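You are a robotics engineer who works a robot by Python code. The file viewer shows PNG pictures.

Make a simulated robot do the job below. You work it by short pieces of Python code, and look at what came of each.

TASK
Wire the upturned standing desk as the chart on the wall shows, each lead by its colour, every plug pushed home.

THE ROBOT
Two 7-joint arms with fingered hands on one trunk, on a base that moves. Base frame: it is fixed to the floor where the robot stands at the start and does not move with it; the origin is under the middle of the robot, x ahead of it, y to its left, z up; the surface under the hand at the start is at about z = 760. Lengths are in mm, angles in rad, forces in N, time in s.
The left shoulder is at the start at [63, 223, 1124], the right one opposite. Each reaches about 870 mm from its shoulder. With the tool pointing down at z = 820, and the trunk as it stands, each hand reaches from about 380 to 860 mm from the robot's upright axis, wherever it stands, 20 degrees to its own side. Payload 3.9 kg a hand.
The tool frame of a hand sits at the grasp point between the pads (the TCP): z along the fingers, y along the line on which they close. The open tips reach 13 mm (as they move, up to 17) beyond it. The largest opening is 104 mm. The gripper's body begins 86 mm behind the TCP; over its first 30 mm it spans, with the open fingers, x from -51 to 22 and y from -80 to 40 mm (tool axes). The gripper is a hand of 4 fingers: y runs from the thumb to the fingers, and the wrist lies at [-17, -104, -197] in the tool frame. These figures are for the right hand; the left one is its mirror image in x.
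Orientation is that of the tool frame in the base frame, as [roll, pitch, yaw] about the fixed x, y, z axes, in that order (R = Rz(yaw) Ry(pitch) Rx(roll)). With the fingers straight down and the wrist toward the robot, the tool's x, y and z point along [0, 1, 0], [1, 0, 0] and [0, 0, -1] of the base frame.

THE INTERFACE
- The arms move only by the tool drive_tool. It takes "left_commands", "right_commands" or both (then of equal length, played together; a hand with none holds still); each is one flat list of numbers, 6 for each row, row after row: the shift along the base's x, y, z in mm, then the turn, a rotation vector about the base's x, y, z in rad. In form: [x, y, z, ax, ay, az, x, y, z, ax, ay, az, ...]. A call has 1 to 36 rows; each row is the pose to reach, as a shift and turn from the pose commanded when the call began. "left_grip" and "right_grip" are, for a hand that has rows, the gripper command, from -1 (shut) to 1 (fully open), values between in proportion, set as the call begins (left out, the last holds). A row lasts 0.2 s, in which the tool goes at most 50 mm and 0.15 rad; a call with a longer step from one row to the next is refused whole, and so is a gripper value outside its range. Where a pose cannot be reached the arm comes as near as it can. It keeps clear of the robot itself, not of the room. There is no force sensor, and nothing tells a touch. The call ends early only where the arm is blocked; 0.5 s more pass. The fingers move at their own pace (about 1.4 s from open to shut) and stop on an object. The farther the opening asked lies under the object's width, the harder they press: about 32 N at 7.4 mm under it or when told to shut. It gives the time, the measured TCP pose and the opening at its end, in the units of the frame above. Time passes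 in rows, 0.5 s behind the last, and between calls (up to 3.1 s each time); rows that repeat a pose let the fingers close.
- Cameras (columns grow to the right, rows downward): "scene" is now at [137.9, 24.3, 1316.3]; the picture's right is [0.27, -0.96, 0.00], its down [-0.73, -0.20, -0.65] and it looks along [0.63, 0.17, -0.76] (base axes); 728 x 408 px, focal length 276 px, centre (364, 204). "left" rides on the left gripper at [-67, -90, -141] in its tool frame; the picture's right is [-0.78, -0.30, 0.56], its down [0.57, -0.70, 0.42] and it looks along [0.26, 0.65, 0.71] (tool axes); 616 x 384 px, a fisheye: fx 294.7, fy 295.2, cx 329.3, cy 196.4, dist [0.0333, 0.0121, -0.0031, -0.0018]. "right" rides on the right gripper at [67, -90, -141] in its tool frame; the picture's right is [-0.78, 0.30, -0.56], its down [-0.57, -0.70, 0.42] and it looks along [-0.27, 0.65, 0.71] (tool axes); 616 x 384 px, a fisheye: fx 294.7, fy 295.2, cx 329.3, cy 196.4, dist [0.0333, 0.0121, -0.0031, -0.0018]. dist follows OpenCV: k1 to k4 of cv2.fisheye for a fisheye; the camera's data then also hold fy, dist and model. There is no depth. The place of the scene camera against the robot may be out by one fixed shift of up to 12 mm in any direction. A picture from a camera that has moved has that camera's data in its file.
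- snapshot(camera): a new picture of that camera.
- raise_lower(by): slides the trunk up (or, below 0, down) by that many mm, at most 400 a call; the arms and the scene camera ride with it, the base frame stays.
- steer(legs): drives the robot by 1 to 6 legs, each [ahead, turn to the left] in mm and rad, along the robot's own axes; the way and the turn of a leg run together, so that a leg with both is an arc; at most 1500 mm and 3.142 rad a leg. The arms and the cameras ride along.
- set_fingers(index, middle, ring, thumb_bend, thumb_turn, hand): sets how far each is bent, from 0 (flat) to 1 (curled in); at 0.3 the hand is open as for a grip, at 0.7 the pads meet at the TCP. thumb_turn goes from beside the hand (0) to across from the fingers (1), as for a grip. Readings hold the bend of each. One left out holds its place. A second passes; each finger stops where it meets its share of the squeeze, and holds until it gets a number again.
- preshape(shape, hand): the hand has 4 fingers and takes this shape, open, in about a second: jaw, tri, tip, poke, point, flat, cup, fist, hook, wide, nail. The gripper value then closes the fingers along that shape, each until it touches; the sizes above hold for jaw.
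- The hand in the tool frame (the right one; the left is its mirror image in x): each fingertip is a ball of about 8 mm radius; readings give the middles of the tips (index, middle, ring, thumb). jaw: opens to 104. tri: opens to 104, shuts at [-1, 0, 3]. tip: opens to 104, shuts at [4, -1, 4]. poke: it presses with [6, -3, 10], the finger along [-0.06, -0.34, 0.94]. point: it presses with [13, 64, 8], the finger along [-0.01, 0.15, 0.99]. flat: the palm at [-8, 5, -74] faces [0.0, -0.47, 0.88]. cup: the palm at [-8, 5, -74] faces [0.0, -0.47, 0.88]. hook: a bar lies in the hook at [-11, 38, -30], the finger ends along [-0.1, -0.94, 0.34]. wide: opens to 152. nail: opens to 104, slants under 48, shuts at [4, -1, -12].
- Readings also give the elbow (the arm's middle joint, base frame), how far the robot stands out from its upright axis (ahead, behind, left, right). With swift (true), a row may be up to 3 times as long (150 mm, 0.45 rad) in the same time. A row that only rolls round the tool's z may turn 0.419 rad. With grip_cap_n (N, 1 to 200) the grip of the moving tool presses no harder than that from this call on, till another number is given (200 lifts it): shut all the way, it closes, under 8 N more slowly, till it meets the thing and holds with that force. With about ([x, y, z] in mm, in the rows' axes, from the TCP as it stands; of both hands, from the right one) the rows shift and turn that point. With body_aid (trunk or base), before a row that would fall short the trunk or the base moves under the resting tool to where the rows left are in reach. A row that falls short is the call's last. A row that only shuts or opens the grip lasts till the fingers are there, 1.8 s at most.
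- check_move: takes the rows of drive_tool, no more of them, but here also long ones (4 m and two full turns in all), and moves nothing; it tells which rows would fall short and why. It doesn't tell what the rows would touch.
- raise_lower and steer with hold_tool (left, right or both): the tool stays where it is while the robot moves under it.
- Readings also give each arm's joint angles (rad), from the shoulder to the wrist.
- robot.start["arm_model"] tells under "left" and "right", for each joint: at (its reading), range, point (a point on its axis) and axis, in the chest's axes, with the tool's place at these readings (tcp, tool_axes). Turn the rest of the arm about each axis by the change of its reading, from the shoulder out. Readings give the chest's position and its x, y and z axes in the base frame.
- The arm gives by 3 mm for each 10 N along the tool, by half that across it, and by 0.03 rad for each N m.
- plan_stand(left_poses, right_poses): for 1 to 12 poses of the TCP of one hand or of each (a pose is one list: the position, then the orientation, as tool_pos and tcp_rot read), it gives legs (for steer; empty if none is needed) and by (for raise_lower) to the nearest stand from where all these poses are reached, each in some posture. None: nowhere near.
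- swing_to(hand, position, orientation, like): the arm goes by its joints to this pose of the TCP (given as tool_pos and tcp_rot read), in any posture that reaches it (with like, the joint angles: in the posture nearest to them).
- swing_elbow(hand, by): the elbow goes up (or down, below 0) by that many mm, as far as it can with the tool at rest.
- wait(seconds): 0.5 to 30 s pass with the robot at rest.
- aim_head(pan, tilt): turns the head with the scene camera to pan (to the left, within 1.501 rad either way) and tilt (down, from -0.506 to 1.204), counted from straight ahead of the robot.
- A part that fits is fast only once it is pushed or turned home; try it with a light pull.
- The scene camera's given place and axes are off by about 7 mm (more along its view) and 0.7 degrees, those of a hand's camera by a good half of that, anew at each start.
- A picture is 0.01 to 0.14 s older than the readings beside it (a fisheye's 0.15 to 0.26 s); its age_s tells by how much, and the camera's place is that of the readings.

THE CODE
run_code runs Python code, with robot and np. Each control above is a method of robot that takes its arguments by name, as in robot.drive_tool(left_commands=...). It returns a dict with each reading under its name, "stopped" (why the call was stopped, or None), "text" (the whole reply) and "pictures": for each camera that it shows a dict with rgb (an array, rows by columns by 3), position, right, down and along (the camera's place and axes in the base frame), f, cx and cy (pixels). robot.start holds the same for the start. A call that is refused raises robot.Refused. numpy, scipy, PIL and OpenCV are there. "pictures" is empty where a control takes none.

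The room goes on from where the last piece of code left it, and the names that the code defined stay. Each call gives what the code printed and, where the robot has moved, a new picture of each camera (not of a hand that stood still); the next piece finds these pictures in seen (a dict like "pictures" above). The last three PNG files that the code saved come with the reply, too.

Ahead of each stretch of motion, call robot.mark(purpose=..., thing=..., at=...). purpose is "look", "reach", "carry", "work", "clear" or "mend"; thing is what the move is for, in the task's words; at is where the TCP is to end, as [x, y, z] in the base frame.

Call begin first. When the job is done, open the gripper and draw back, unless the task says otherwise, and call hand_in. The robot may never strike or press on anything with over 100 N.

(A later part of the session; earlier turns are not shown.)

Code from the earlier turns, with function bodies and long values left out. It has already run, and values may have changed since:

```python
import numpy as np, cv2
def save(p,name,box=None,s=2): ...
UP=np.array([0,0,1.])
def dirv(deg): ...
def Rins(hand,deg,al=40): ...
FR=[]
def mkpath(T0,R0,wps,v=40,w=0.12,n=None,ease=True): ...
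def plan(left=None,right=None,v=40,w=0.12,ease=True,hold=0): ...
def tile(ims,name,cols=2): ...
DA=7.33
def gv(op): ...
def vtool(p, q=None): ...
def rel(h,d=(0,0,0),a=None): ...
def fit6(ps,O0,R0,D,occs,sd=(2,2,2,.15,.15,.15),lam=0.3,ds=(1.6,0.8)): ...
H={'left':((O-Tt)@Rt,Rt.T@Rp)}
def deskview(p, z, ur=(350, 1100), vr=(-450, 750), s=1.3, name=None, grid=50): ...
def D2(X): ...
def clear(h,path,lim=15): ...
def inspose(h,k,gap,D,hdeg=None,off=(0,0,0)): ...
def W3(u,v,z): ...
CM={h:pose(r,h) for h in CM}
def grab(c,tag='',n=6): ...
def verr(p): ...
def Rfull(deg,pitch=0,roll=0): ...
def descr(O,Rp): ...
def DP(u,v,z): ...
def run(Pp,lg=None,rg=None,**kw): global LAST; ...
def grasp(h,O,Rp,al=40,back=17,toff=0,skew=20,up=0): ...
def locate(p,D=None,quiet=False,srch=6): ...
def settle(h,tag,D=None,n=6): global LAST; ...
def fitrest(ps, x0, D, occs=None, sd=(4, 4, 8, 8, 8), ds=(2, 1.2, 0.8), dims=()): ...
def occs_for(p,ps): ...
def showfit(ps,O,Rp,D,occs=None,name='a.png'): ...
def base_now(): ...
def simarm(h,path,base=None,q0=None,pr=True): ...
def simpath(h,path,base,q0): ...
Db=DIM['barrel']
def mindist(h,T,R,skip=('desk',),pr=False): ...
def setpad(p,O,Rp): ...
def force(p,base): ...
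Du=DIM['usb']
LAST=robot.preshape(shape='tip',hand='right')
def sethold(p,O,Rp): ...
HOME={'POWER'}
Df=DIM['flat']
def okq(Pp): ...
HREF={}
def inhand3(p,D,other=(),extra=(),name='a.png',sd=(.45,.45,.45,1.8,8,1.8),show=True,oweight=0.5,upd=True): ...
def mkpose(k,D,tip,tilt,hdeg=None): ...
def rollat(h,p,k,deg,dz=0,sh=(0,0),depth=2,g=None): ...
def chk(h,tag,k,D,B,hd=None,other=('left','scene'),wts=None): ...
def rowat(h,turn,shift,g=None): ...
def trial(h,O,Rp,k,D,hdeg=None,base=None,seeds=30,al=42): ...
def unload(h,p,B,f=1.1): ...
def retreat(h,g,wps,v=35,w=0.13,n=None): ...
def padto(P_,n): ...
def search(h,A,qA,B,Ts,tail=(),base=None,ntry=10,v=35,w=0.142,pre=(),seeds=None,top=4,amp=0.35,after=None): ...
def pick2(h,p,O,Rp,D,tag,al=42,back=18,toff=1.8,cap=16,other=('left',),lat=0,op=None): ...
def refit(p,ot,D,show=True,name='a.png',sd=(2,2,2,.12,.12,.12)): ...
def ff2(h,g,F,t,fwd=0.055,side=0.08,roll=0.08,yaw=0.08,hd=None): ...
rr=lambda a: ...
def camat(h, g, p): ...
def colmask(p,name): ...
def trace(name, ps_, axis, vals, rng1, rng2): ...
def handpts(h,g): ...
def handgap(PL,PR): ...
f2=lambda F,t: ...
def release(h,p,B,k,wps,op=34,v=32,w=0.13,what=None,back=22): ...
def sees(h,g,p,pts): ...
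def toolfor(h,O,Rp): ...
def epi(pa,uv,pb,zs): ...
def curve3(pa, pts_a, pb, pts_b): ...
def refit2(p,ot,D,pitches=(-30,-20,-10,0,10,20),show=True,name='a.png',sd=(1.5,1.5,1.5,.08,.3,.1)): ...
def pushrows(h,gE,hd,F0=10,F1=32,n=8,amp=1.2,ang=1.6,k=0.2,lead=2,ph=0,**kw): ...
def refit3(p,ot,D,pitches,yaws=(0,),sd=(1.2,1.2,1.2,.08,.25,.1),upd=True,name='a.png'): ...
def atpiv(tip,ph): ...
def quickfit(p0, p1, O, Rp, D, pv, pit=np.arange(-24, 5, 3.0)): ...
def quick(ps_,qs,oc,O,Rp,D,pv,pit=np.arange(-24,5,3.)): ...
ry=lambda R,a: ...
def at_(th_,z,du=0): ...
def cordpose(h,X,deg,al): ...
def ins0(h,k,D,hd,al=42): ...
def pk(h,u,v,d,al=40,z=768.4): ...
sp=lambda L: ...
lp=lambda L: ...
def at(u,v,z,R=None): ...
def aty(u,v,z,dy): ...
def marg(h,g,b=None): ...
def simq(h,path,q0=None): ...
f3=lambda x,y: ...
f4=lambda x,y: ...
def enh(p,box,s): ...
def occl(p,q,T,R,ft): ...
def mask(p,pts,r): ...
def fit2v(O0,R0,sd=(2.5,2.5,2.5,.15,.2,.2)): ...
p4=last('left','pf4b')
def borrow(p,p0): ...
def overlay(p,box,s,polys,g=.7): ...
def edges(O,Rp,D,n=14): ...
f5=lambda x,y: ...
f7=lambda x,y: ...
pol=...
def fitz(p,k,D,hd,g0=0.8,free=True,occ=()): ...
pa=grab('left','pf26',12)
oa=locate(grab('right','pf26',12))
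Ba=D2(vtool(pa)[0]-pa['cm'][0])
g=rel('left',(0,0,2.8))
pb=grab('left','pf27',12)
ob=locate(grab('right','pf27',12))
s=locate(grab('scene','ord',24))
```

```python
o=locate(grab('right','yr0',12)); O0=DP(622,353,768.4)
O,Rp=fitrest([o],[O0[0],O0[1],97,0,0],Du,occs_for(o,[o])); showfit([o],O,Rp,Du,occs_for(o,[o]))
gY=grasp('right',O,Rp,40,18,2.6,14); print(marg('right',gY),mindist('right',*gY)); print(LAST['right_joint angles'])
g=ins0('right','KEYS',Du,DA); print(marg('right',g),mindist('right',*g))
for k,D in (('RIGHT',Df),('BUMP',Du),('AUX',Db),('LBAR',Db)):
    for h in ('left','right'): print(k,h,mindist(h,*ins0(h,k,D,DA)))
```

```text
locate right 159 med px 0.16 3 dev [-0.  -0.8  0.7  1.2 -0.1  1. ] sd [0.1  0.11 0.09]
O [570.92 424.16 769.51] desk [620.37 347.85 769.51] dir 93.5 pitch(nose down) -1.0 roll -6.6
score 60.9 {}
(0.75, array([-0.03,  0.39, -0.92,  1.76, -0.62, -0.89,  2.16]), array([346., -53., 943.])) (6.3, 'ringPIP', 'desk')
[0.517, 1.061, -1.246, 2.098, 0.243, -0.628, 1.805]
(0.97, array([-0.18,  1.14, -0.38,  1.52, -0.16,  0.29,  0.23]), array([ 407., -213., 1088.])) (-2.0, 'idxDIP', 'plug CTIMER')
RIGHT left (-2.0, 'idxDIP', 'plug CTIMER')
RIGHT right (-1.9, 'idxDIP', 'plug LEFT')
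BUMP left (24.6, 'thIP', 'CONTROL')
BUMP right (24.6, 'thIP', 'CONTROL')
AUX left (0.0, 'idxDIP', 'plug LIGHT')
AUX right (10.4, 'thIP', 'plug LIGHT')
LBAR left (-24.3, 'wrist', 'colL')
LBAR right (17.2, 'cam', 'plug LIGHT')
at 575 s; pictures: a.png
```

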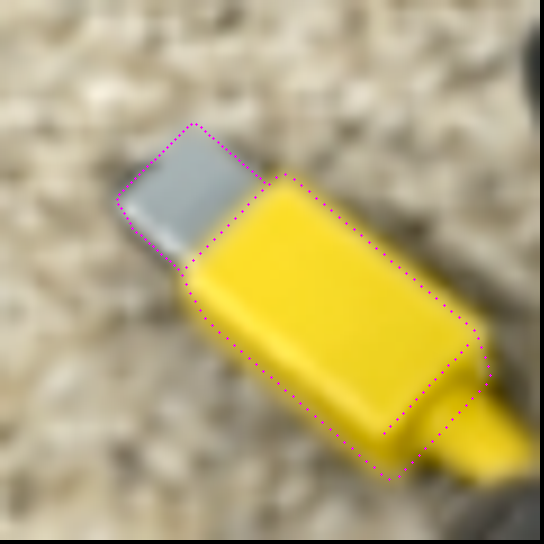

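```python
HOME.add('DLAMP'); a=dirv(-15)
A=rel('left',(0,0,-2.6)); PL=[A,A,A]+mkpath(*A,[(A[0]-a*20+UP*8,A[1]),(A[0]-a*50+UP*22,A[1]),(A[0]-a*85+UP*70,Rins('left',-25,32))],20,.1)
gY=grasp('right',O,Rfull(93.5),40,18,2.6,14); hov=(gY[0]-W3(-3.5,-0.5,1.4)+UP*20,gY[1])
PR=mkpath(*CM['right'],[(hov[0]+UP*14,hov[1]),hov],20,.1,n=len(PL))
clear('left',PL[3:],8); clear('right',PR); print(len(PL),okq({'left':PL,'right':PR}),handgap(PL,PR))
robot.mark(purpose='reach',thing='yellow plug (for CONTROL KEYS); the left lets go of the pink plug',at=[float(x) for x in gY[0]])
run({'left':PL,'right':PR},lg=gv(26),rg=gv(30))
p=settle('right','yr1'); l=locate(grab('left','yr1',10))
O,Rp=fitrest([p],[O[0],O[1],93.5,0,0],Du,occs_for(p,[p]),sd=(4,4,8,4,4)); showfit([p,l],O,Rp,Du,occs_for(p,[p,l]))
P1=fitz(l,'DLAMP',Db,-13); P2=fitz(l,'DPOW',Db,25)
```

```text
clear left []
clear right []
13 True 228
left pos [480.3 674.9 893.7] err [0.45 0.35 0.88] rot err mrad [-6. -1.  0.] open 28.8 idx [-9.1 19.7  3.9] thumb [  0.  -22.    2.6] elbow [87.6, 670.8, 1072.7] q [0.354, 0.99, -0.497, 1.122, -0.894, 1.538, 0.042] chest z 1221.0
right pos [575.8 402.8 790.8] err [ 0.12  1.05 -0.08] rot err mrad [ 0. -5.  5.] open 31.4 idx [ 8.6 22.1  3.3] thumb [  0.2 -25.5   3.1] elbow [436.1, -66.5, 978.8] q [0.237, 0.616, -1.124, 1.883, -0.305, -1.058, 2.33] chest z 1221.0
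locate right 169 med px 0.11 3 dev [-0.  -0.   1.8 -0.6 -1.4 -2.4] sd [0.07 0.09 0.09]
vis-cmd (u,v,z) [-2.63  1.88  1.94] rot mrad [ 2.1 -3.6  4.2]
locate left 70 med px 0.18 0 dev [-1.  -0.4  2.1  1.8 -0.9  0.9] sd [0.18 0.16 0.3 ]
O [572.08 424.49 768.38] desk [621.57 348.03 768.38] dir 90.9 pitch(nose down) 0.1 roll -0.0
score 58.9 {}
yr1 DLAMP gap 1.46 side 0.19 lean -3.2 yaw -13.7
yr1 DPOW gap 0.15 side 0.24 lean 0.7 yaw 26.2
at 578 s; pictures: scene, right, left, a.png
```

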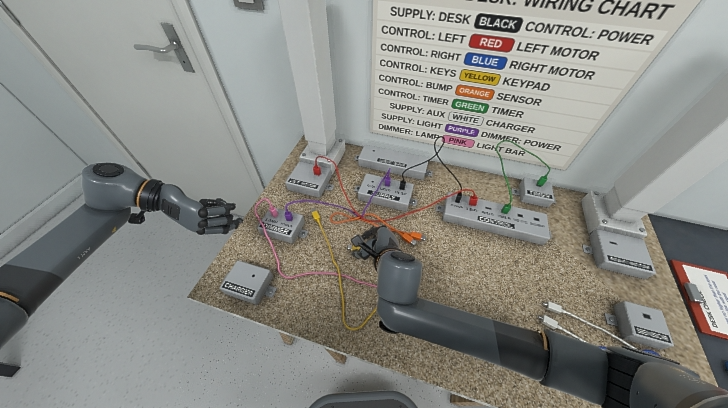

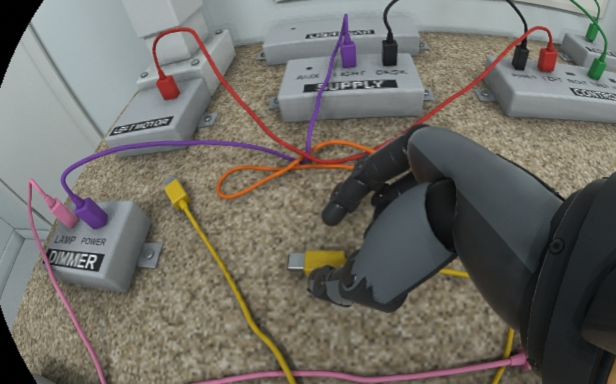

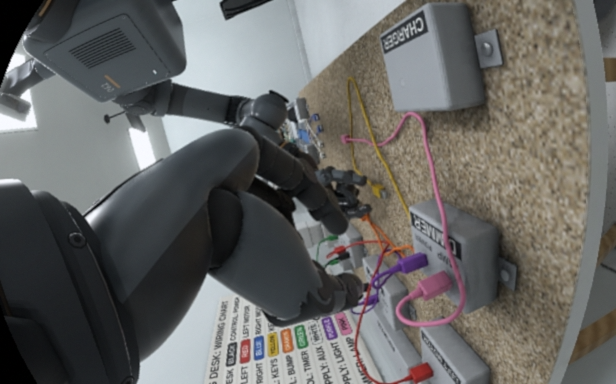

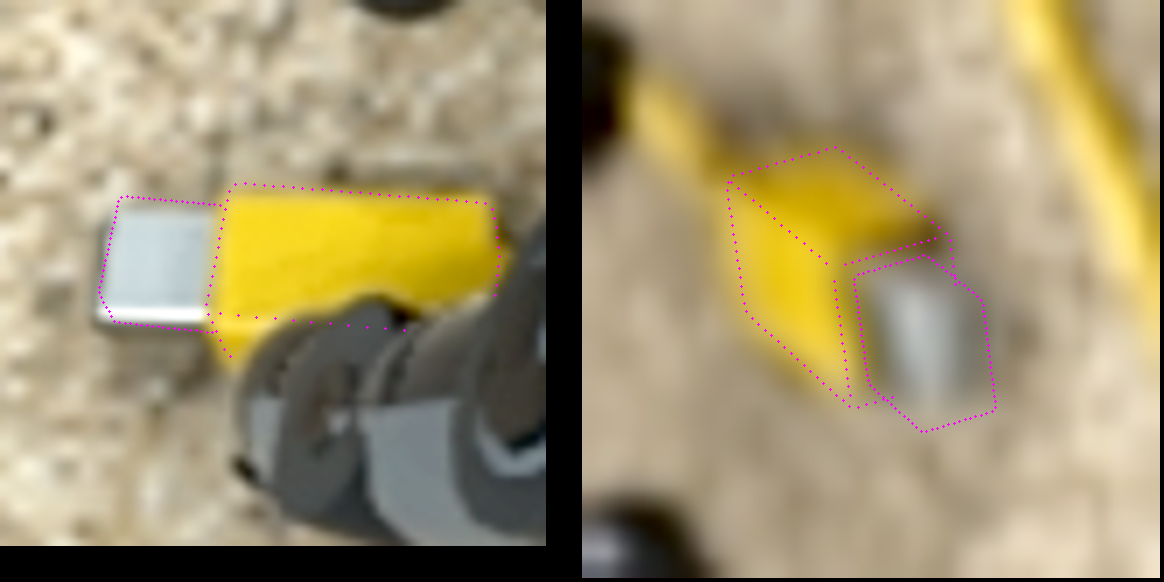

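```python
O,Rp=fitrest([p],[571.0,424.3,95,0,0],Du,occs_for(p,[p]),sd=(2,2,3,3,3),ds=(1.0,.7)); showfit([p],O,Rp,Du,occs_for(p,[p]))
p=settle('right','yr1',None,16)
P1=fitz(p,'DLAMP',Db,-13); P2=fitz(p,'DPOW',Db,25)
def showpts(x,Ps,s=9,hf=32):
    U=np.vstack(Ps); c=U.mean(0).round().astype(int); box=np.array([c[0]-hf,c[1]-hf,c[0]+hf,c[1]+hf]); im=enh(x,tuple(box),s).copy()
    for u in U: u=(u+.5-box[:2])*s; cv2.circle(im,(int(u[0]),int(u[1])),1,(0,255,0),-1)
    return im
im1=showpts(p,[P1,P2],10,36); l=locate(grab('left','yr1',16)); im2=showpts(l,[fitz(l,'DLAMP',Db,-13),fitz(l,'DPOW',Db,25)],10,36); tile([im1,im2],'b.png')
```

```text
O [570.93 424.25 768.69] desk [620.39 347.94 768.69] dir 94.6 pitch(nose down) 0.5 roll 3.0
score 58.4 {}
locate right 168 med px 0.11 3 dev [-0.  -0.   1.8 -0.6 -1.4 -2.4] sd [0.07 0.09 0.09]
vis-cmd (u,v,z) [-2.63  1.88  1.94] rot mrad [ 2.1 -3.6  4.2]
yr1 DLAMP gap 0.75 side 0.45 lean 2.6 yaw -10.4
yr1 DPOW gap -0.17 side -0.22 lean -0.5 yaw 24.7
locate left 70 med px 0.18 0 dev [-1.  -0.4  2.1  1.9 -0.9  0.9] sd [0.18 0.16 0.3 ]
yr1 DLAMP gap 1.43 side 0.15 lean -3.3 yaw -13.7
yr1 DPOW gap 0.14 side 0.25 lean 0.9 yaw 26.2
at 578 s; pictures: a.png, b.png
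```

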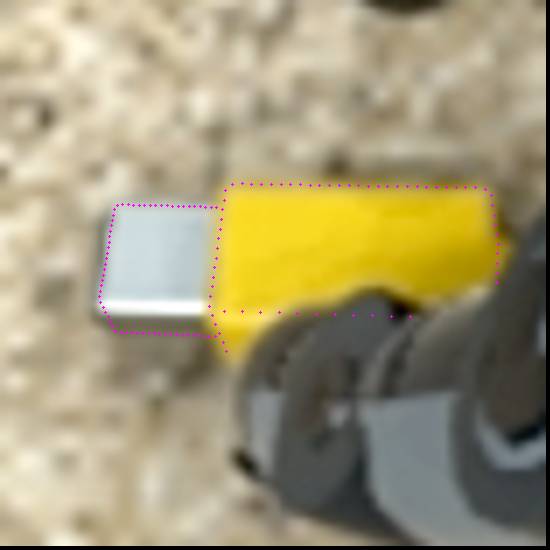

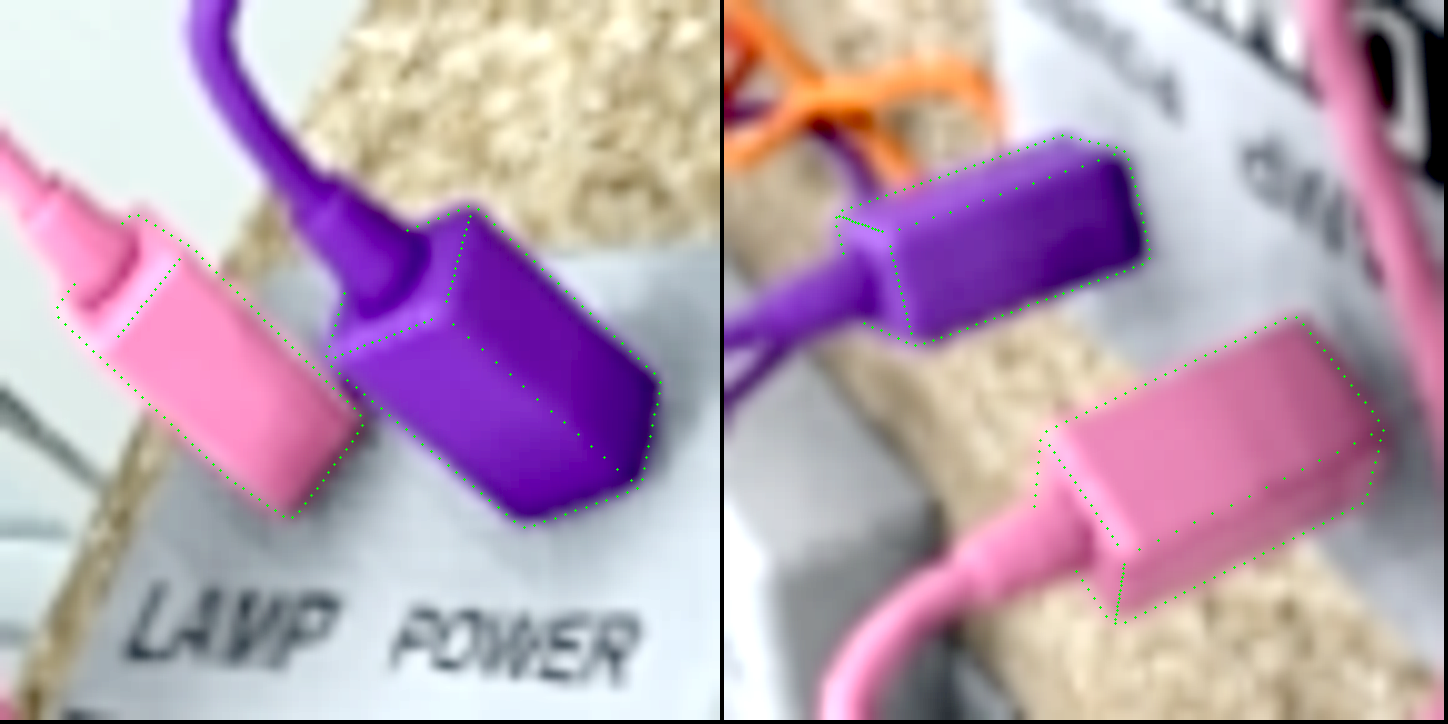

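```python
HOME.discard('DLAMP')
O[2]=768.4; Rp=Rfull(94.5)
p,O2,R2=pick2('right',p,O,Rp,Du,'yr2',40,back=18,toff=2.2,other=('left',))
```

```text
shift [ -0.44  -2.31 -22.05] turn [-0.14  0.19  0.76]
right pos [575.3 400.6 769.2] err [-0.24  1.2   0.37] rot err mrad [ 3. -2.  0.] open 31.6 idx [ 8.6 22.1  3.3] thumb [  0.2 -25.5   3.1] elbow [438.0, -66.4, 977.3] q [0.232, 0.613, -1.136, 1.826, -0.325, -1.004, 2.356] chest z 1221.3
right pos [574.9 399.3 770.3] err [-0.64 -0.1   1.47] rot err mrad [ 4. -0.  2.] open 10.4 idx [ 7.5 11.6  5.2] thumb [  1.2 -16.6   4.2] elbow [438.0, -66.4, 977.3] q [0.232, 0.613, -1.136, 1.829, -0.319, -1.004, 2.354] chest z 1219.3
right pos [573.9 400.9 770.5] err [-1.64  1.5   1.67] rot err mrad [4. 2. 1.] open 11.8 idx [ 7.5 10.4  4.1] thumb [ -0.4 -14.7   3.3] elbow [438.0, -66.4, 977.3] q [0.234, 0.611, -1.136, 1.827, -0.319, -1.004, 2.354] chest z 1219.3
locate right 176 med px 0.11 {'AUX': [-0.0, 0.0], 'RIGHT': [0.2, 0.1], 'LBAR': [-0.1, -0.0]} dev [ 1.1 -0.7 -0.1  0.5 -1.3 -0.2] sd [0.06 0.08 0.08]
vis-cmd (u,v,z) [-3.55  2.97  4.01] rot mrad [5.4 2.2 2.2]
O [569.87 424.46 768.5 ] desk [619.36 348.28 768.5 ] dir 96.1 pitch(nose down) 0.2 roll 1.5
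PAD [[-16.96 -11.43   4.75]
 [-17.37  14.85   3.18]]
at 582 s; pictures: scene, right, a.png
```

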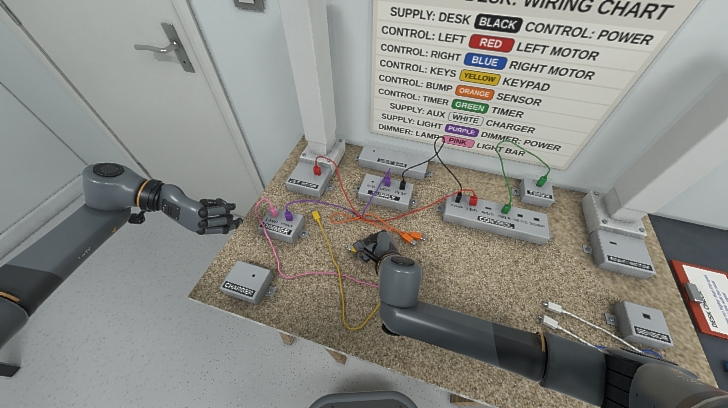

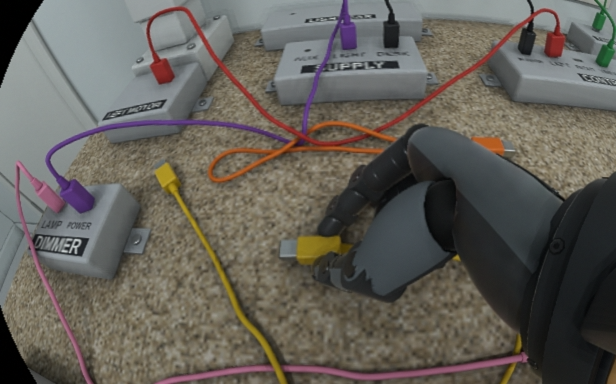

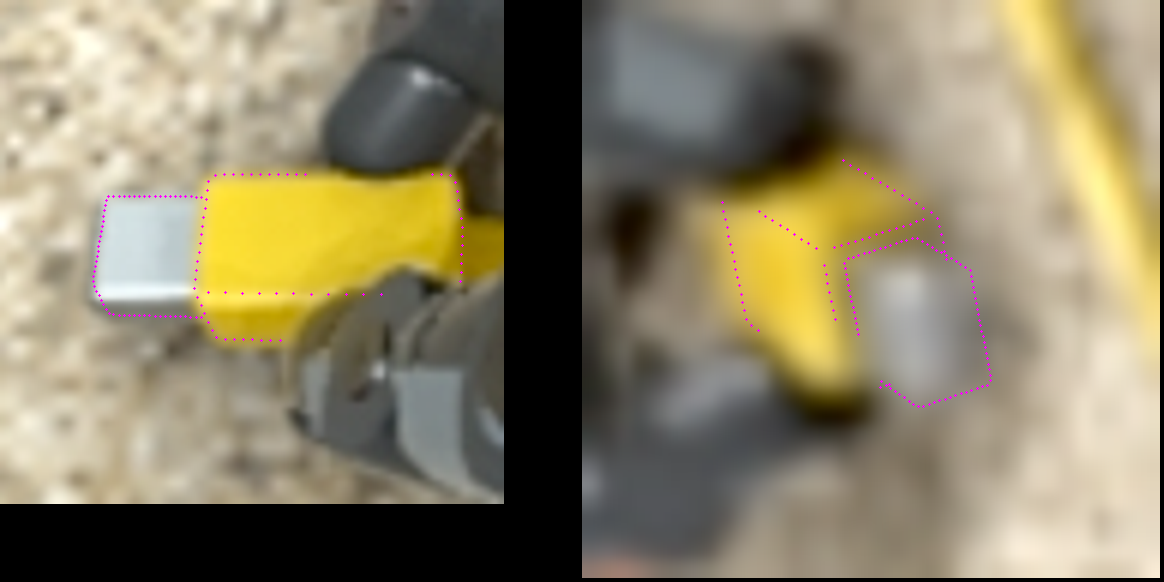

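```python
a_=D2(R2[:,0]); g=rowat('right',(3*a_[0],3*a_[1],0),(0,0.0,-1.9))
run({'right':[CM['right'],g]},rg=gv(19)); run({'right':[g]},rg=-1,grip_cap_n=9); run({'right':[g]},rg=-1,grip_cap_n=16)
p=settle('right','yr3',Du); ps=[p]; oc=occs_for(p,ps)
O2,R2,sc=fit6(ps,O2,R2,Du,oc,sd=(2,2,.3,.04,.03,.15)); descr(O2,R2); showfit(ps,O2,R2,Du,oc); sethold(p,O2,R2); setpad(p,O2,R2); HREF['right']=H['right']
```

```text
right pos [575.5 399.5 768.5] err [-0.04  0.1   1.58] rot err mrad [10. -5.  0.] open 21.9 idx [ 7.3 13.8  2.9] thumb [ -0.8 -20.6   3. ] elbow [437.5, -66.7, 978.1] q [0.241, 0.618, -1.124, 1.838, -0.25, -1.0, 2.332] chest z 1219.3
right pos [574.  400.8 770.9] err [-1.54  1.4   3.98] rot err mrad [ 6. -0.  1.] open 17.8 idx [ 8.5 12.9  2.8] thumb [  0.3 -15.3   2. ] elbow [439.1, -65.3, 980.2] q [0.241, 0.618, -1.124, 1.84, -0.244, -1.002, 2.33] chest z 1219.3
right pos [574.3 401.4 769.8] err [-1.24  2.    2.88] rot err mrad [ 6. -0.  3.] open 15.1 idx [ 8.4 11.2  3.7] thumb [  1.  -14.1   2.2] elbow [437.0, -63.5, 979.2] q [0.243, 0.616, -1.126, 1.84, -0.244, -1.004, 2.328] chest z 1219.3
locate right 173 med px 0.12 {'AUX': [-0.1, 0.1], 'RIGHT': [0.2, 0.0]} dev [-0.2 -0.4  0.4  0.5 -1.3 -0.6] sd [0.07 0.08 0.08]
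vis-cmd (u,v,z) [-4.07  2.78  4.87] rot mrad [ 7.5 -2.4  2. ]
O [570.13 424.75 768.46] desk [619.66 348.54 768.46] dir 96.9 pitch(nose down) -0.5 roll 4.0
PAD [[-17.31 -11.25   4.56]
 [-17.42  15.15   4.  ]]
at 585 s; pictures: scene, right, a.png
```

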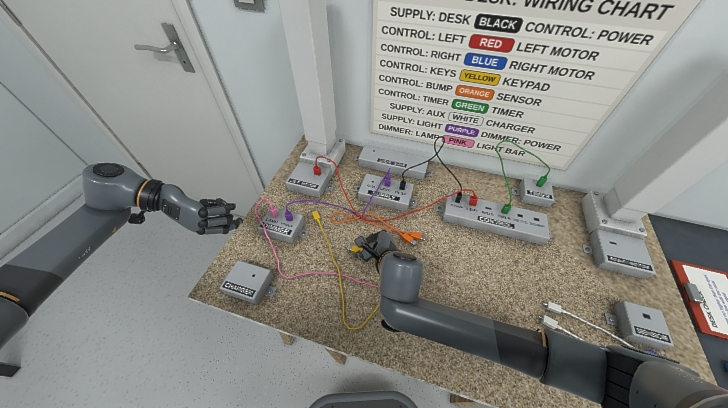

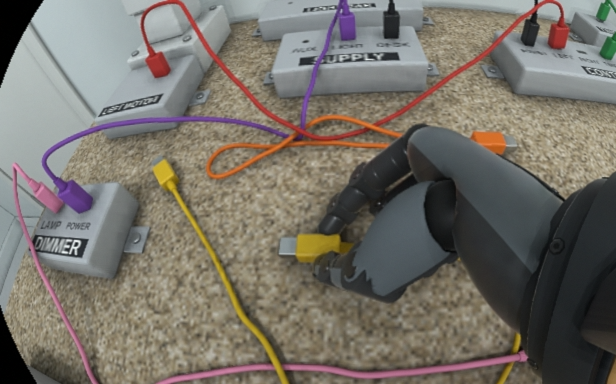

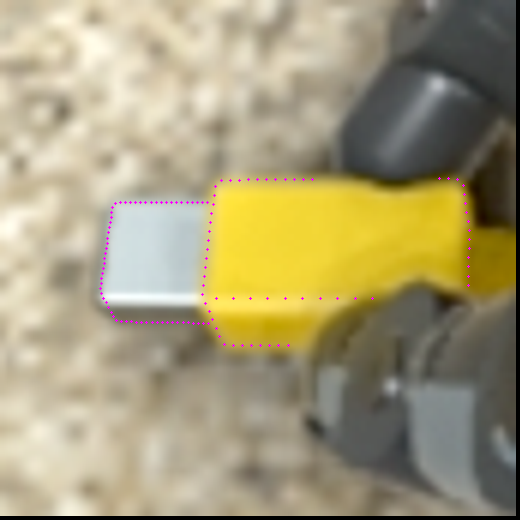

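```python
def tp(h,u,v,z,d,pt=0,ro=0): return toolfor(h,DP(u,v,z),Rfull(d,pt,ro))
A=CM['right']; W_=[(A[0]+UP*25,A[1]),tp('right',605,270,865,108,10),tp('right',578,180,965,128,25),tp('right',565,70,1030,145,35)]
Pp=plan(right=W_,v=30,w=.1); clear('right',Pp['right'][2:]); simarm('right',Pp['right']); print(len(Pp['right']),okq(Pp))
q_=simarm('right',Pp['right'],pr=False)
tg=inspose('right','KEYS',30,Du,DA)
W2_=[tp('right',590,-100,1090,165,45),tp('right',640,-190,1110,175,55),tp('right',760,-130,1020,182,70),(tg[0]+UP*50,tg[1]),tg]
P2=mkpath(*W_[-1],W2_,32,.1); simarm('right',P2,q0=q_); clear('right',P2); print(len(P2))
```

```text
clear right []
right fail [5, 6, 7, 8, 9, 10, 11, 12, 13, 14] margin 0.10 worst (118, 'fore', 'desk', 0) end q [ 0.04 -0.3   0.11  2.41  0.   -1.91 -0.38] elbow [293. 113. 943.]
15 : row 9, 10, 11, 12, 13, 14, 15 (row 9: the arm would meet the robot's body; short by 15.0 mm and 0.052
right fail [0, 1, 2, 3, 4, 5] margin 0.10 worst (133, 'fore', 'SENSOR', 21) end q [-0.22  0.68  0.25  1.79  1.5  -0.7  -1.74] elbow [ 353. -160. 1000.]
clear right []
22
at 585 s; pictures: scene
```

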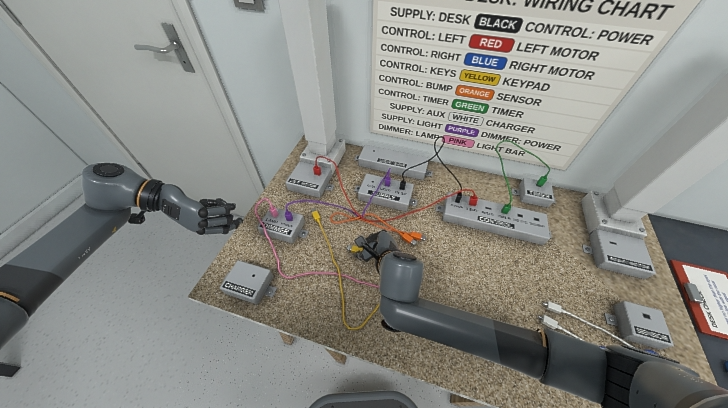

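```python
qR=np.array(LAST['right_joint angles'])
def tryp(h,W_,q0=None,v=30,w=.1,A=None,pr=True):
    P_=mkpath(*(A or CM[h]),W_,v,w); q,fail,mm,worst=simpath(h,P_,base_now(),np.array(q0 if q0 is not None else LAST[h+'_joint angles']))
    if pr: print(len(P_),'fail',fail,'margin %.2f'%mm,'worst',round(worst),q.round(2))
    return P_,q,fail,mm
for opt in ([(620,280,850,115,15),(640,190,910,140,42),(680,80,960,165,60),(720,-60,1020,175,72),(730,-200,1050,175,78)],
            [(630,280,840,125,20),(650,190,890,155,45),(690,70,950,178,62),(730,-70,1010,185,72),(740,-210,1040,185,78)],
            [(630,280,840,120,25),(660,190,900,150,52),(710,70,970,175,68),(750,-70,1040,185,78),(750,-210,1080,185,82)]):
    W_=[(A[0]+UP*25,A[1])]+[tp('right',*x) for x in opt]; P_,q,f_,mm=tryp('right',W_); print(okq({'right':P_[:36]}))
```

```text
29 fail [10, 11, 12, 13, 14, 15, 16, 17, 24, 25, 26, 27, 28] margin 0.10 worst 118 [ 1.39  2.47 -2.02  2.02 -0.    0.52  0.71]
True
31 fail [15, 16, 17] margin 0.10 worst 118 [ 1.68  2.44 -2.21  1.78 -0.2   0.77  0.75]
True
31 fail [14, 15, 16, 17, 26, 27, 28, 29, 30] margin 0.10 worst 118 [ 1.7   2.47 -2.14  1.78 -0.23  0.78  0.79]
True
at 585 s; pictures: scene
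```

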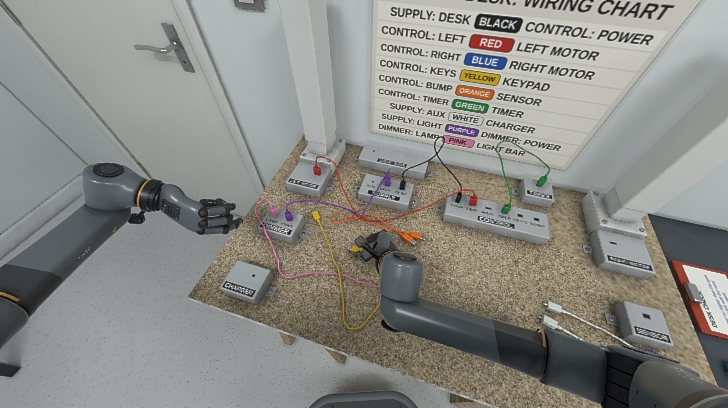

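```python
for opt in ([(615,290,840,112,8),(605,200,880,130,20),(600,100,890,145,28)],[(615,290,840,115,10),(610,200,890,140,28),(610,100,900,160,36)]):
    W_=[(A[0]+UP*25,A[1])]+[tp('right',*x) for x in opt]; P_,q,f_,mm=tryp('right',W_); print(okq({'right':P_}))
    for o2 in ([(590,-50,900,170,40),(580,-200,930,180,52),(590,-290,960,185,62)],):
        W2_=[tp('right',*x) for x in o2]; P2,q2,f_,mm=tryp('right',W2_,q,A=W_[-1]); print(okq({'right':P_+P2}))
        W3_=[tp('right',680,-290,970,187,72),tp('right',770,-250,960,187,82),tp('right',820,-130,900,187.3,90),tg]; P3,q3,f_,mm=tryp('right',W3_,q2,A=W2_[-1]); clear('right',P3); simarm('right',P3,q0=q2)
```

```text
13 fail [8, 9, 10, 11, 12] margin 0.10 worst 117 [ 0.18  1.89 -0.97  2.41  0.15 -0.35  1.64]
True
15 fail [0, 7, 8, 9, 10, 11, 12, 13] margin 0.10 worst 259 [ 1.07  2.46 -2.16  1.78  0.11  1.02  0.44]
True
16 fail [] margin 0.12 worst 133 [ 1.39  1.56 -2.38  1.81  1.6   0.72 -0.89]
clear right []
right fail [] margin 0.12 worst (133, 'fore', 'SENSOR', 15) end q [ 1.39  1.56 -2.38  1.81  1.6   0.72 -0.89] elbow [ 526. -157. 1276.]
16 fail [9, 10, 11, 12, 13, 14, 15] margin 0.10 worst 117 [ 0.36  1.89 -1.06  2.41  0.39 -0.32  1.17]
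True
15 fail [0, 9, 10, 11, 12] margin 0.10 worst 259 [ 1.06  2.46 -2.16  1.78  0.11  1.02  0.44]
True
16 fail [] margin 0.12 worst 133 [ 1.39  1.56 -2.38  1.81  1.6   0.72 -0.89]
clear right []
right fail [] margin 0.12 worst (133, 'fore', 'SENSOR', 15) end q [ 1.39  1.56 -2.38  1.81  1.6   0.72 -0.89] elbow [ 526. -157. 1276.]
at 585 s; pictures: scene
```

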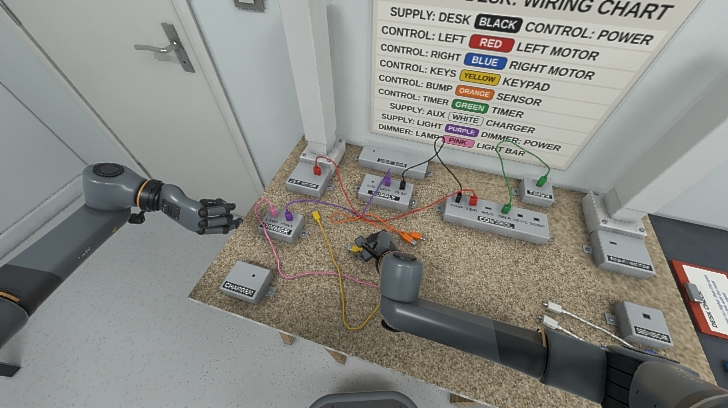

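```python
W_=[(A[0]+UP*25,A[1])]+[tp('right',*x) for x in [(622,290,835,112,8),(625,195,868,130,18),(632,90,870,147,24)]]
P_,q,f_,mm=tryp('right',W_); k_=okq({'right':P_}); print(k_); clear('right',P_[2:])
if k_ is True:
    robot.mark(purpose='carry',thing='yellow plug to CONTROL KEYS, drawing its lead clear of the pink one',at=[float(x) for x in inspose('right','KEYS',0,Du,DA)[0]])
    run({'right':P_})
    p=settle('right','yr4',Du); l=locate(grab('left','yr4',8)); s=locate(grab('scene','yr4',8))
    save(p,'a.png',None,2); save(l,'b.png',(290,40,450,260),5)
```

```text
13 fail [] margin 0.15 worst 117 [ 0.36  1.8  -1.12  2.33  0.46 -0.24  1.33]
True
clear right []
right pos [632.1 157.9 881.9] err [ 1.35  0.39 -0.58] rot err mrad [ 3. -2.  1.] open 13.0 idx [ 7.7 11.8  3.9] thumb [ -1.7 -13.6   2.2] elbow [462.2, -214.6, 1268.4] q [0.358, 1.803, -1.129, 2.328, 0.433, -0.23, 1.358] chest z 1219.5
locate right 290 med px 0.2 {'AUX': [-0.3, -0.1]} dev [-0.9 -1.3  0.6  0.4  0.3 -0.7] sd [0.11 0.08 0.07]
vis-cmd (u,v,z) [-3.12 -0.63  1.25] rot mrad [5.  0.1 1.5]
locate left 66 med px 0.18 0 dev [-1.5 -0.6  2.3 -1.1  0.2  1.1] sd [0.18 0.16 0.3 ]
locate scene 363 med px 0.05 0 dev [ 0.7 -1.8 -0.6  0.2 -0.8  1. ] sd [0.46 0.39 0.23]
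at 588 s; pictures: scene, right, a.png, b.png
```

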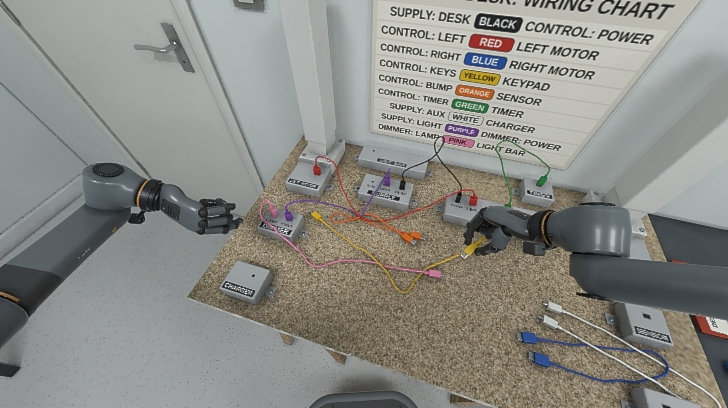

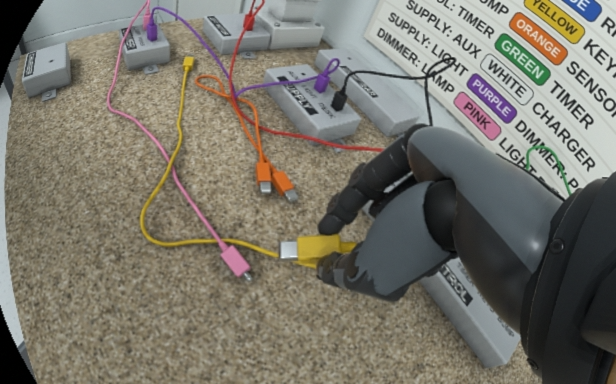

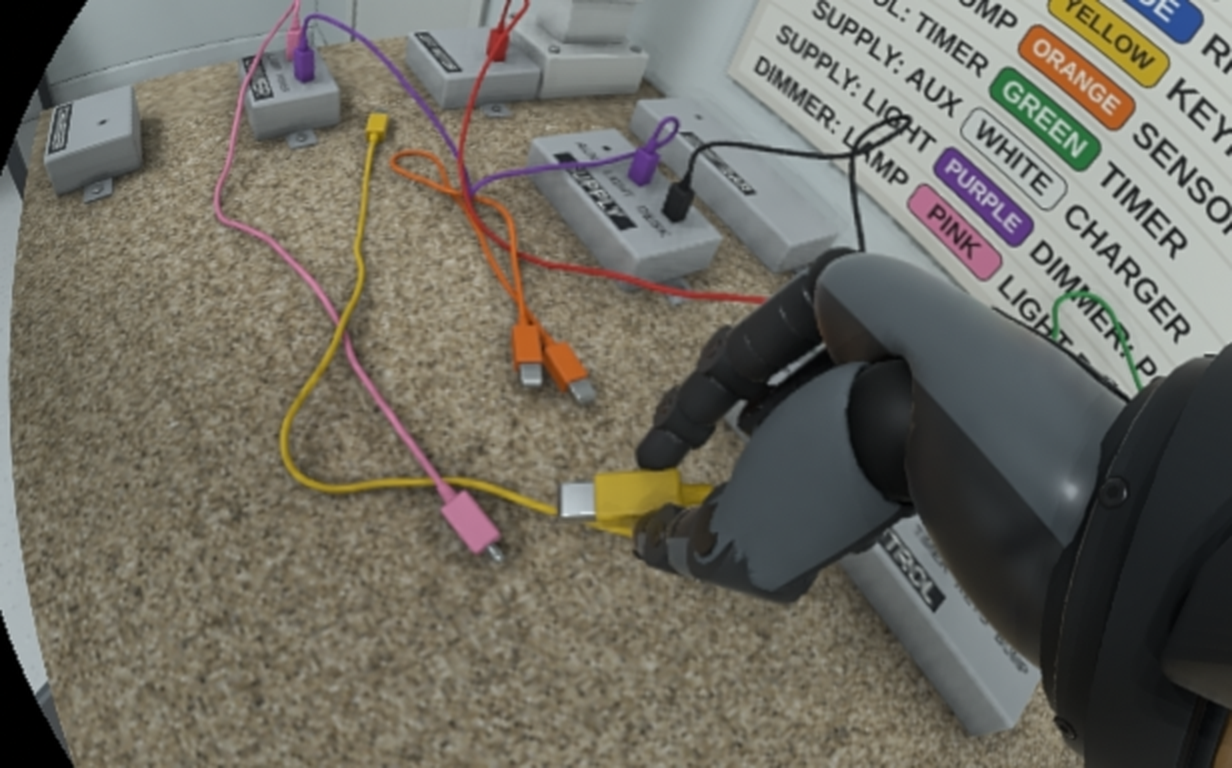

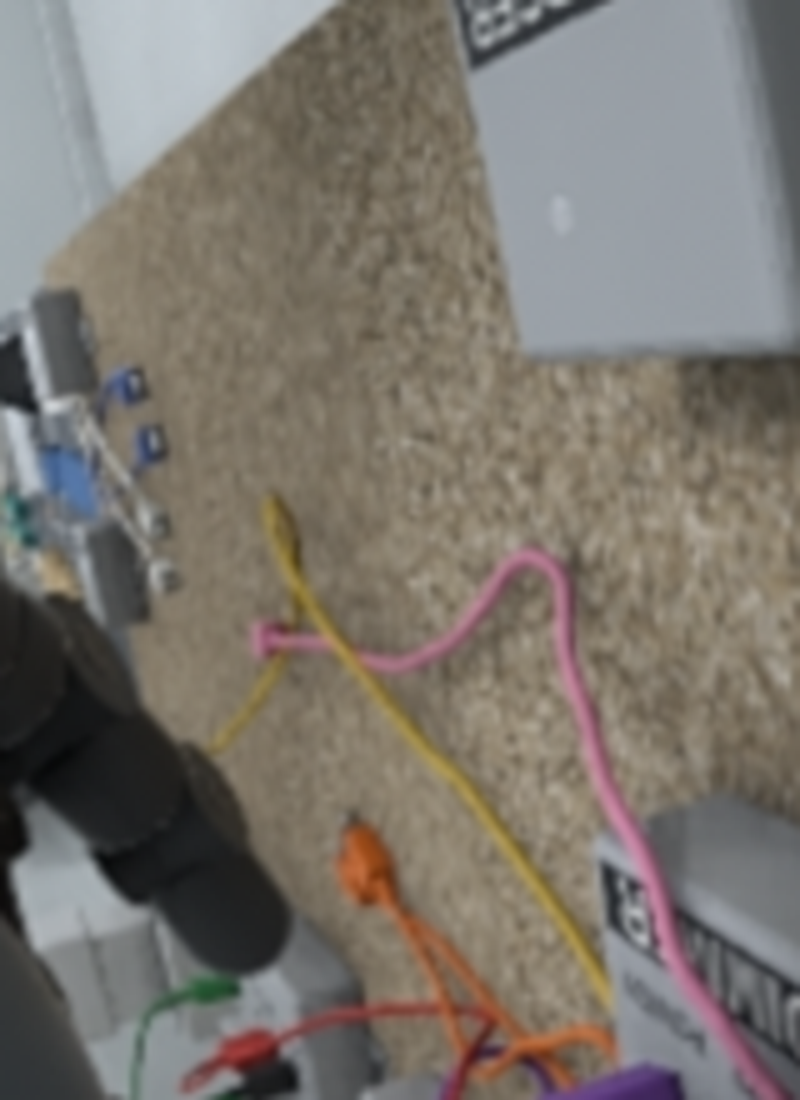

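```python
for o_ in ([(650,20,905,158,32),(650,-60,945,170,42)],[(665,20,905,158,32),(670,-60,945,170,42)]):
    W_=[tp('right',*x) for x in o_]; P_,q,f_,mm=tryp('right',W_,v=22); k_=okq({'right':P_}); print(k_)
    if k_ is True and not f_: break
if k_ is True:
    run({'right':P_})
    p=settle('right','yr5',Du); l=locate(grab('left','yr5',8)); s=locate(grab('scene','yr5',8))
    save(p,'a.png',None,2)
```

```text
10 fail [] margin 0.12 worst 221 [ 0.88  2.25 -1.34  2.31  2.47 -0.39 -0.96]
True
right pos [666.9  19.7 963.6] err [0.29 0.83 0.65] rot err mrad [ 6.  0. -1.] open 13.3 idx [ 7.7 11.8  3.9] thumb [ -1.7 -13.6   2.2] elbow [376.1, -215.0, 1359.1] q [0.899, 2.246, -1.36, 2.309, 2.473, -0.394, -0.963] chest z 1219.5
locate right 463 med px 0.19 {'BUMP': [0.1, 0.2]} dev [-1.5  0.2 -1.5  0.3  1.9  1.7] sd [0.12 0.08 0.09]
vis-cmd (u,v,z) [-3.51  1.61  0.96] rot mrad [ 5.5  0.4 -2.2]
locate left 63 med px 0.17 0 dev [-1.8 -1.3  0.9  1.2  0.2  0.7] sd [0.19 0.16 0.3 ]
locate scene 379 med px 0.05 0 dev [ 0.6 -1.8 -0.6  0.2 -0.9  1. ] sd [0.45 0.39 0.23]
at 591 s; pictures: scene, right, a.png
```

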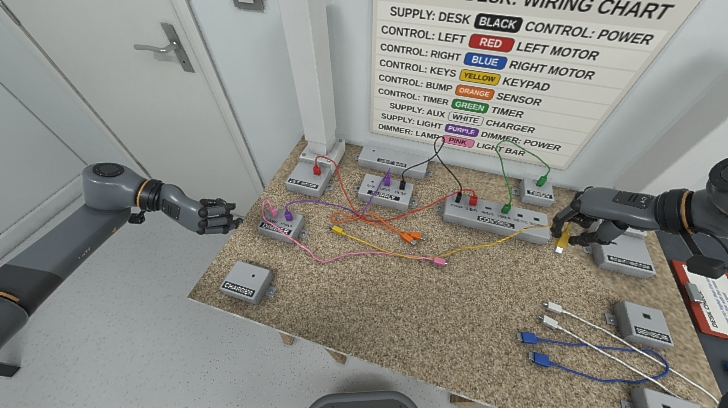

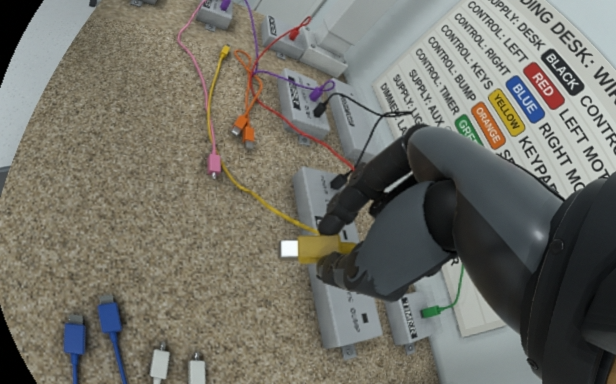

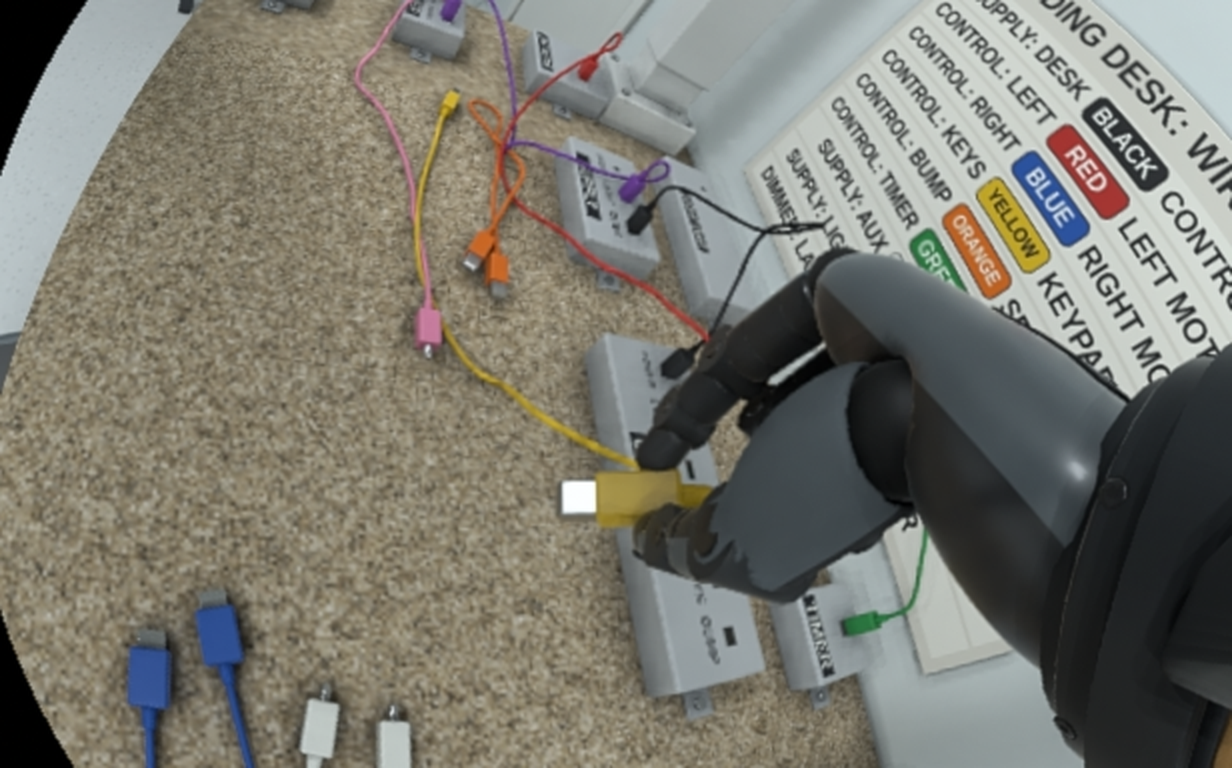

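```python
tile([enh(p,(180,30,280,210),5),enh(s,(300,215,470,280),6)],'a.png',2)
print(curve3(p,[(215,165),(213,150),(209,110),(222,168),(245,190),(280,213)],s,[(330,228),(360,245),(385,254),(410,258),(438,261),(460,252),(490,243),(520,232)]))
```

```text
(215, 165) [659.  142.  747.3] t 3.8 0.0
(213, 150) [663.4 188.9 723.3] t 3.1 0.0
(209, 110) [652.1 273.6 727.6] t 1.9 0.0
(222, 168) [726.2 250.1 595. ] t 2.3 0.0
(245, 190) [982.1 481.2 161. ] t 0.8 0.0
(280, 213) [694.1  15.5 855.5] t 6.3 0.0
[array([658.99, 141.99, 747.25]), array([663.41, 188.93, 723.34]), array([652.07, 273.62, 727.62]), array([726.23, 250.11, 595.04]), array([982.07, 481.23, 161.03]), array([694.09,  15.48, 855.45])]
at 591 s; pictures: none, as the robot has not moved
```

```python
tile([enh(p,(180,30,280,210),6)],'a.png',1); tile([enh(s,(300,215,470,280),8)],'b.png',1); tile([enh(l,(315,120,410,230),8)],'c.png',1)
```

```text
at 591 s; pictures: a.png, b.png, c.png
```

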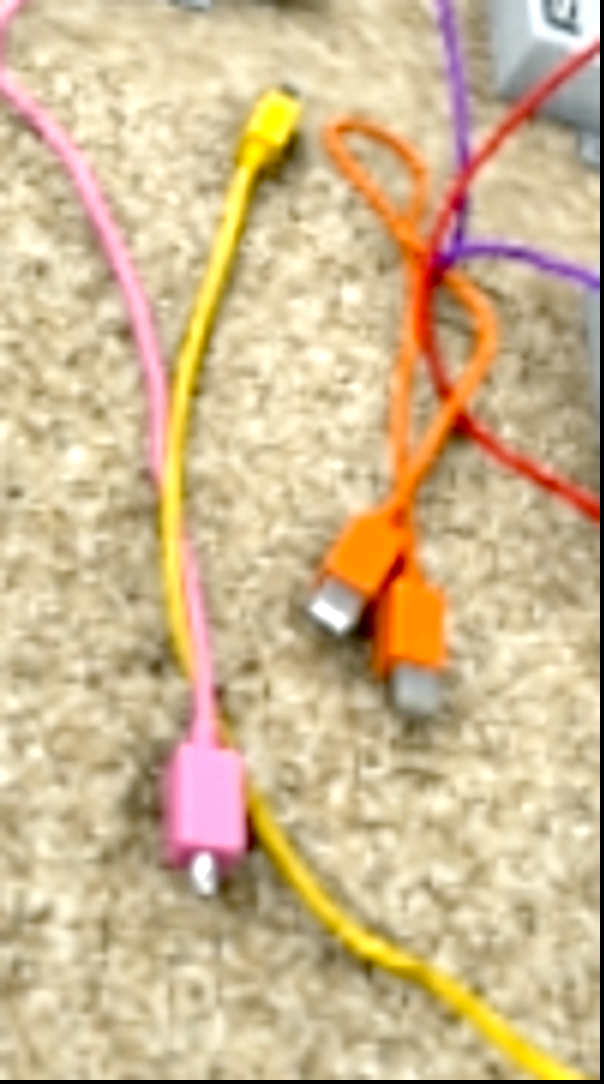

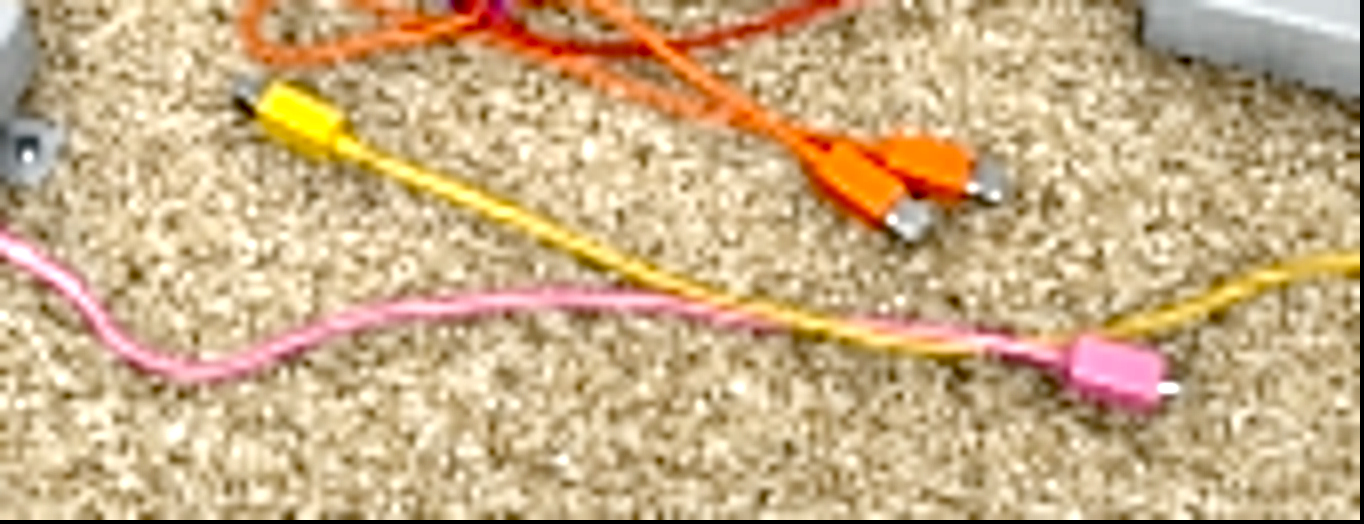

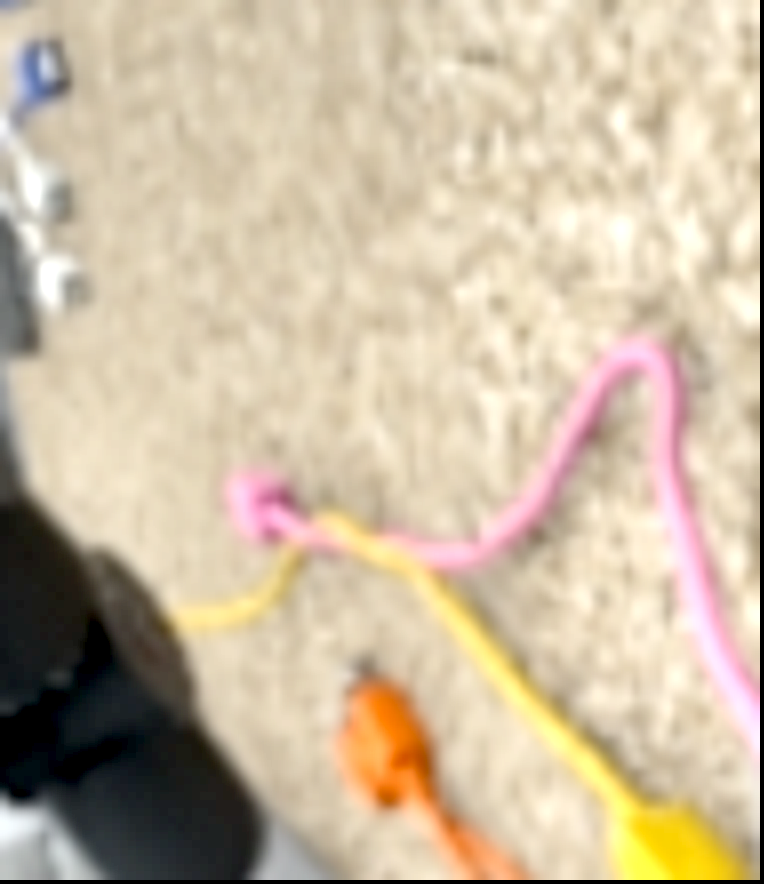

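```python
W_=[tp('right',*x) for x in [(635,-160,950,178,52),(610,-270,955,185,62)]]; P_,q,f_,mm=tryp('right',W_,v=24); k_=okq({'right':P_}); print(k_)
if k_ is True:
    run({'right':P_})
    p=settle('right','yr6',Du); l=locate(grab('left','yr6',8)); s=locate(grab('scene','yr6',8))
    tile([enh(s,(300,200,620,330),5)],'b.png',1)
```

```text
11 fail [6, 7, 8, 9, 10] margin 0.10 worst 221 [ 1.43  2.47 -1.98  1.85  2.76 -0.97 -2.07]
True
right pos [ 648.3 -190.   977.4] err [0.89 1.29 0.46] rot err mrad [5. 2. 4.] open 13.3 idx [ 7.7 11.8  3.9] thumb [ -1.7 -13.6   2.2] elbow [281.2, -243.5, 1317.5] q [1.447, 2.532, -1.99, 1.843, 2.784, -0.977, -2.065] chest z 1219.4
locate right 413 med px 0.14 {'RMOT': [0.2, 0.2], 'SENS': [0.1, 0.1], 'KEYPAD': [0.1, -0.5]} dev [-1.4 -1.8  0.  -0.6  0.1  1. ] sd [0.14 0.1  0.12]
vis-cmd (u,v,z) [-2.6  -1.13  0.67] rot mrad [3.  1.6 3.3]
locate left 85 med px 0.17 0 dev [-1.6 -1.2  1.   1.6  0.7  0.9] sd [0.17 0.16 0.28]
locate scene 389 med px 0.05 0 dev [ 0.7 -1.9 -0.7  0.3 -0.8  1. ] sd [0.45 0.39 0.22]
at 605 s; pictures: scene, right, b.png
```

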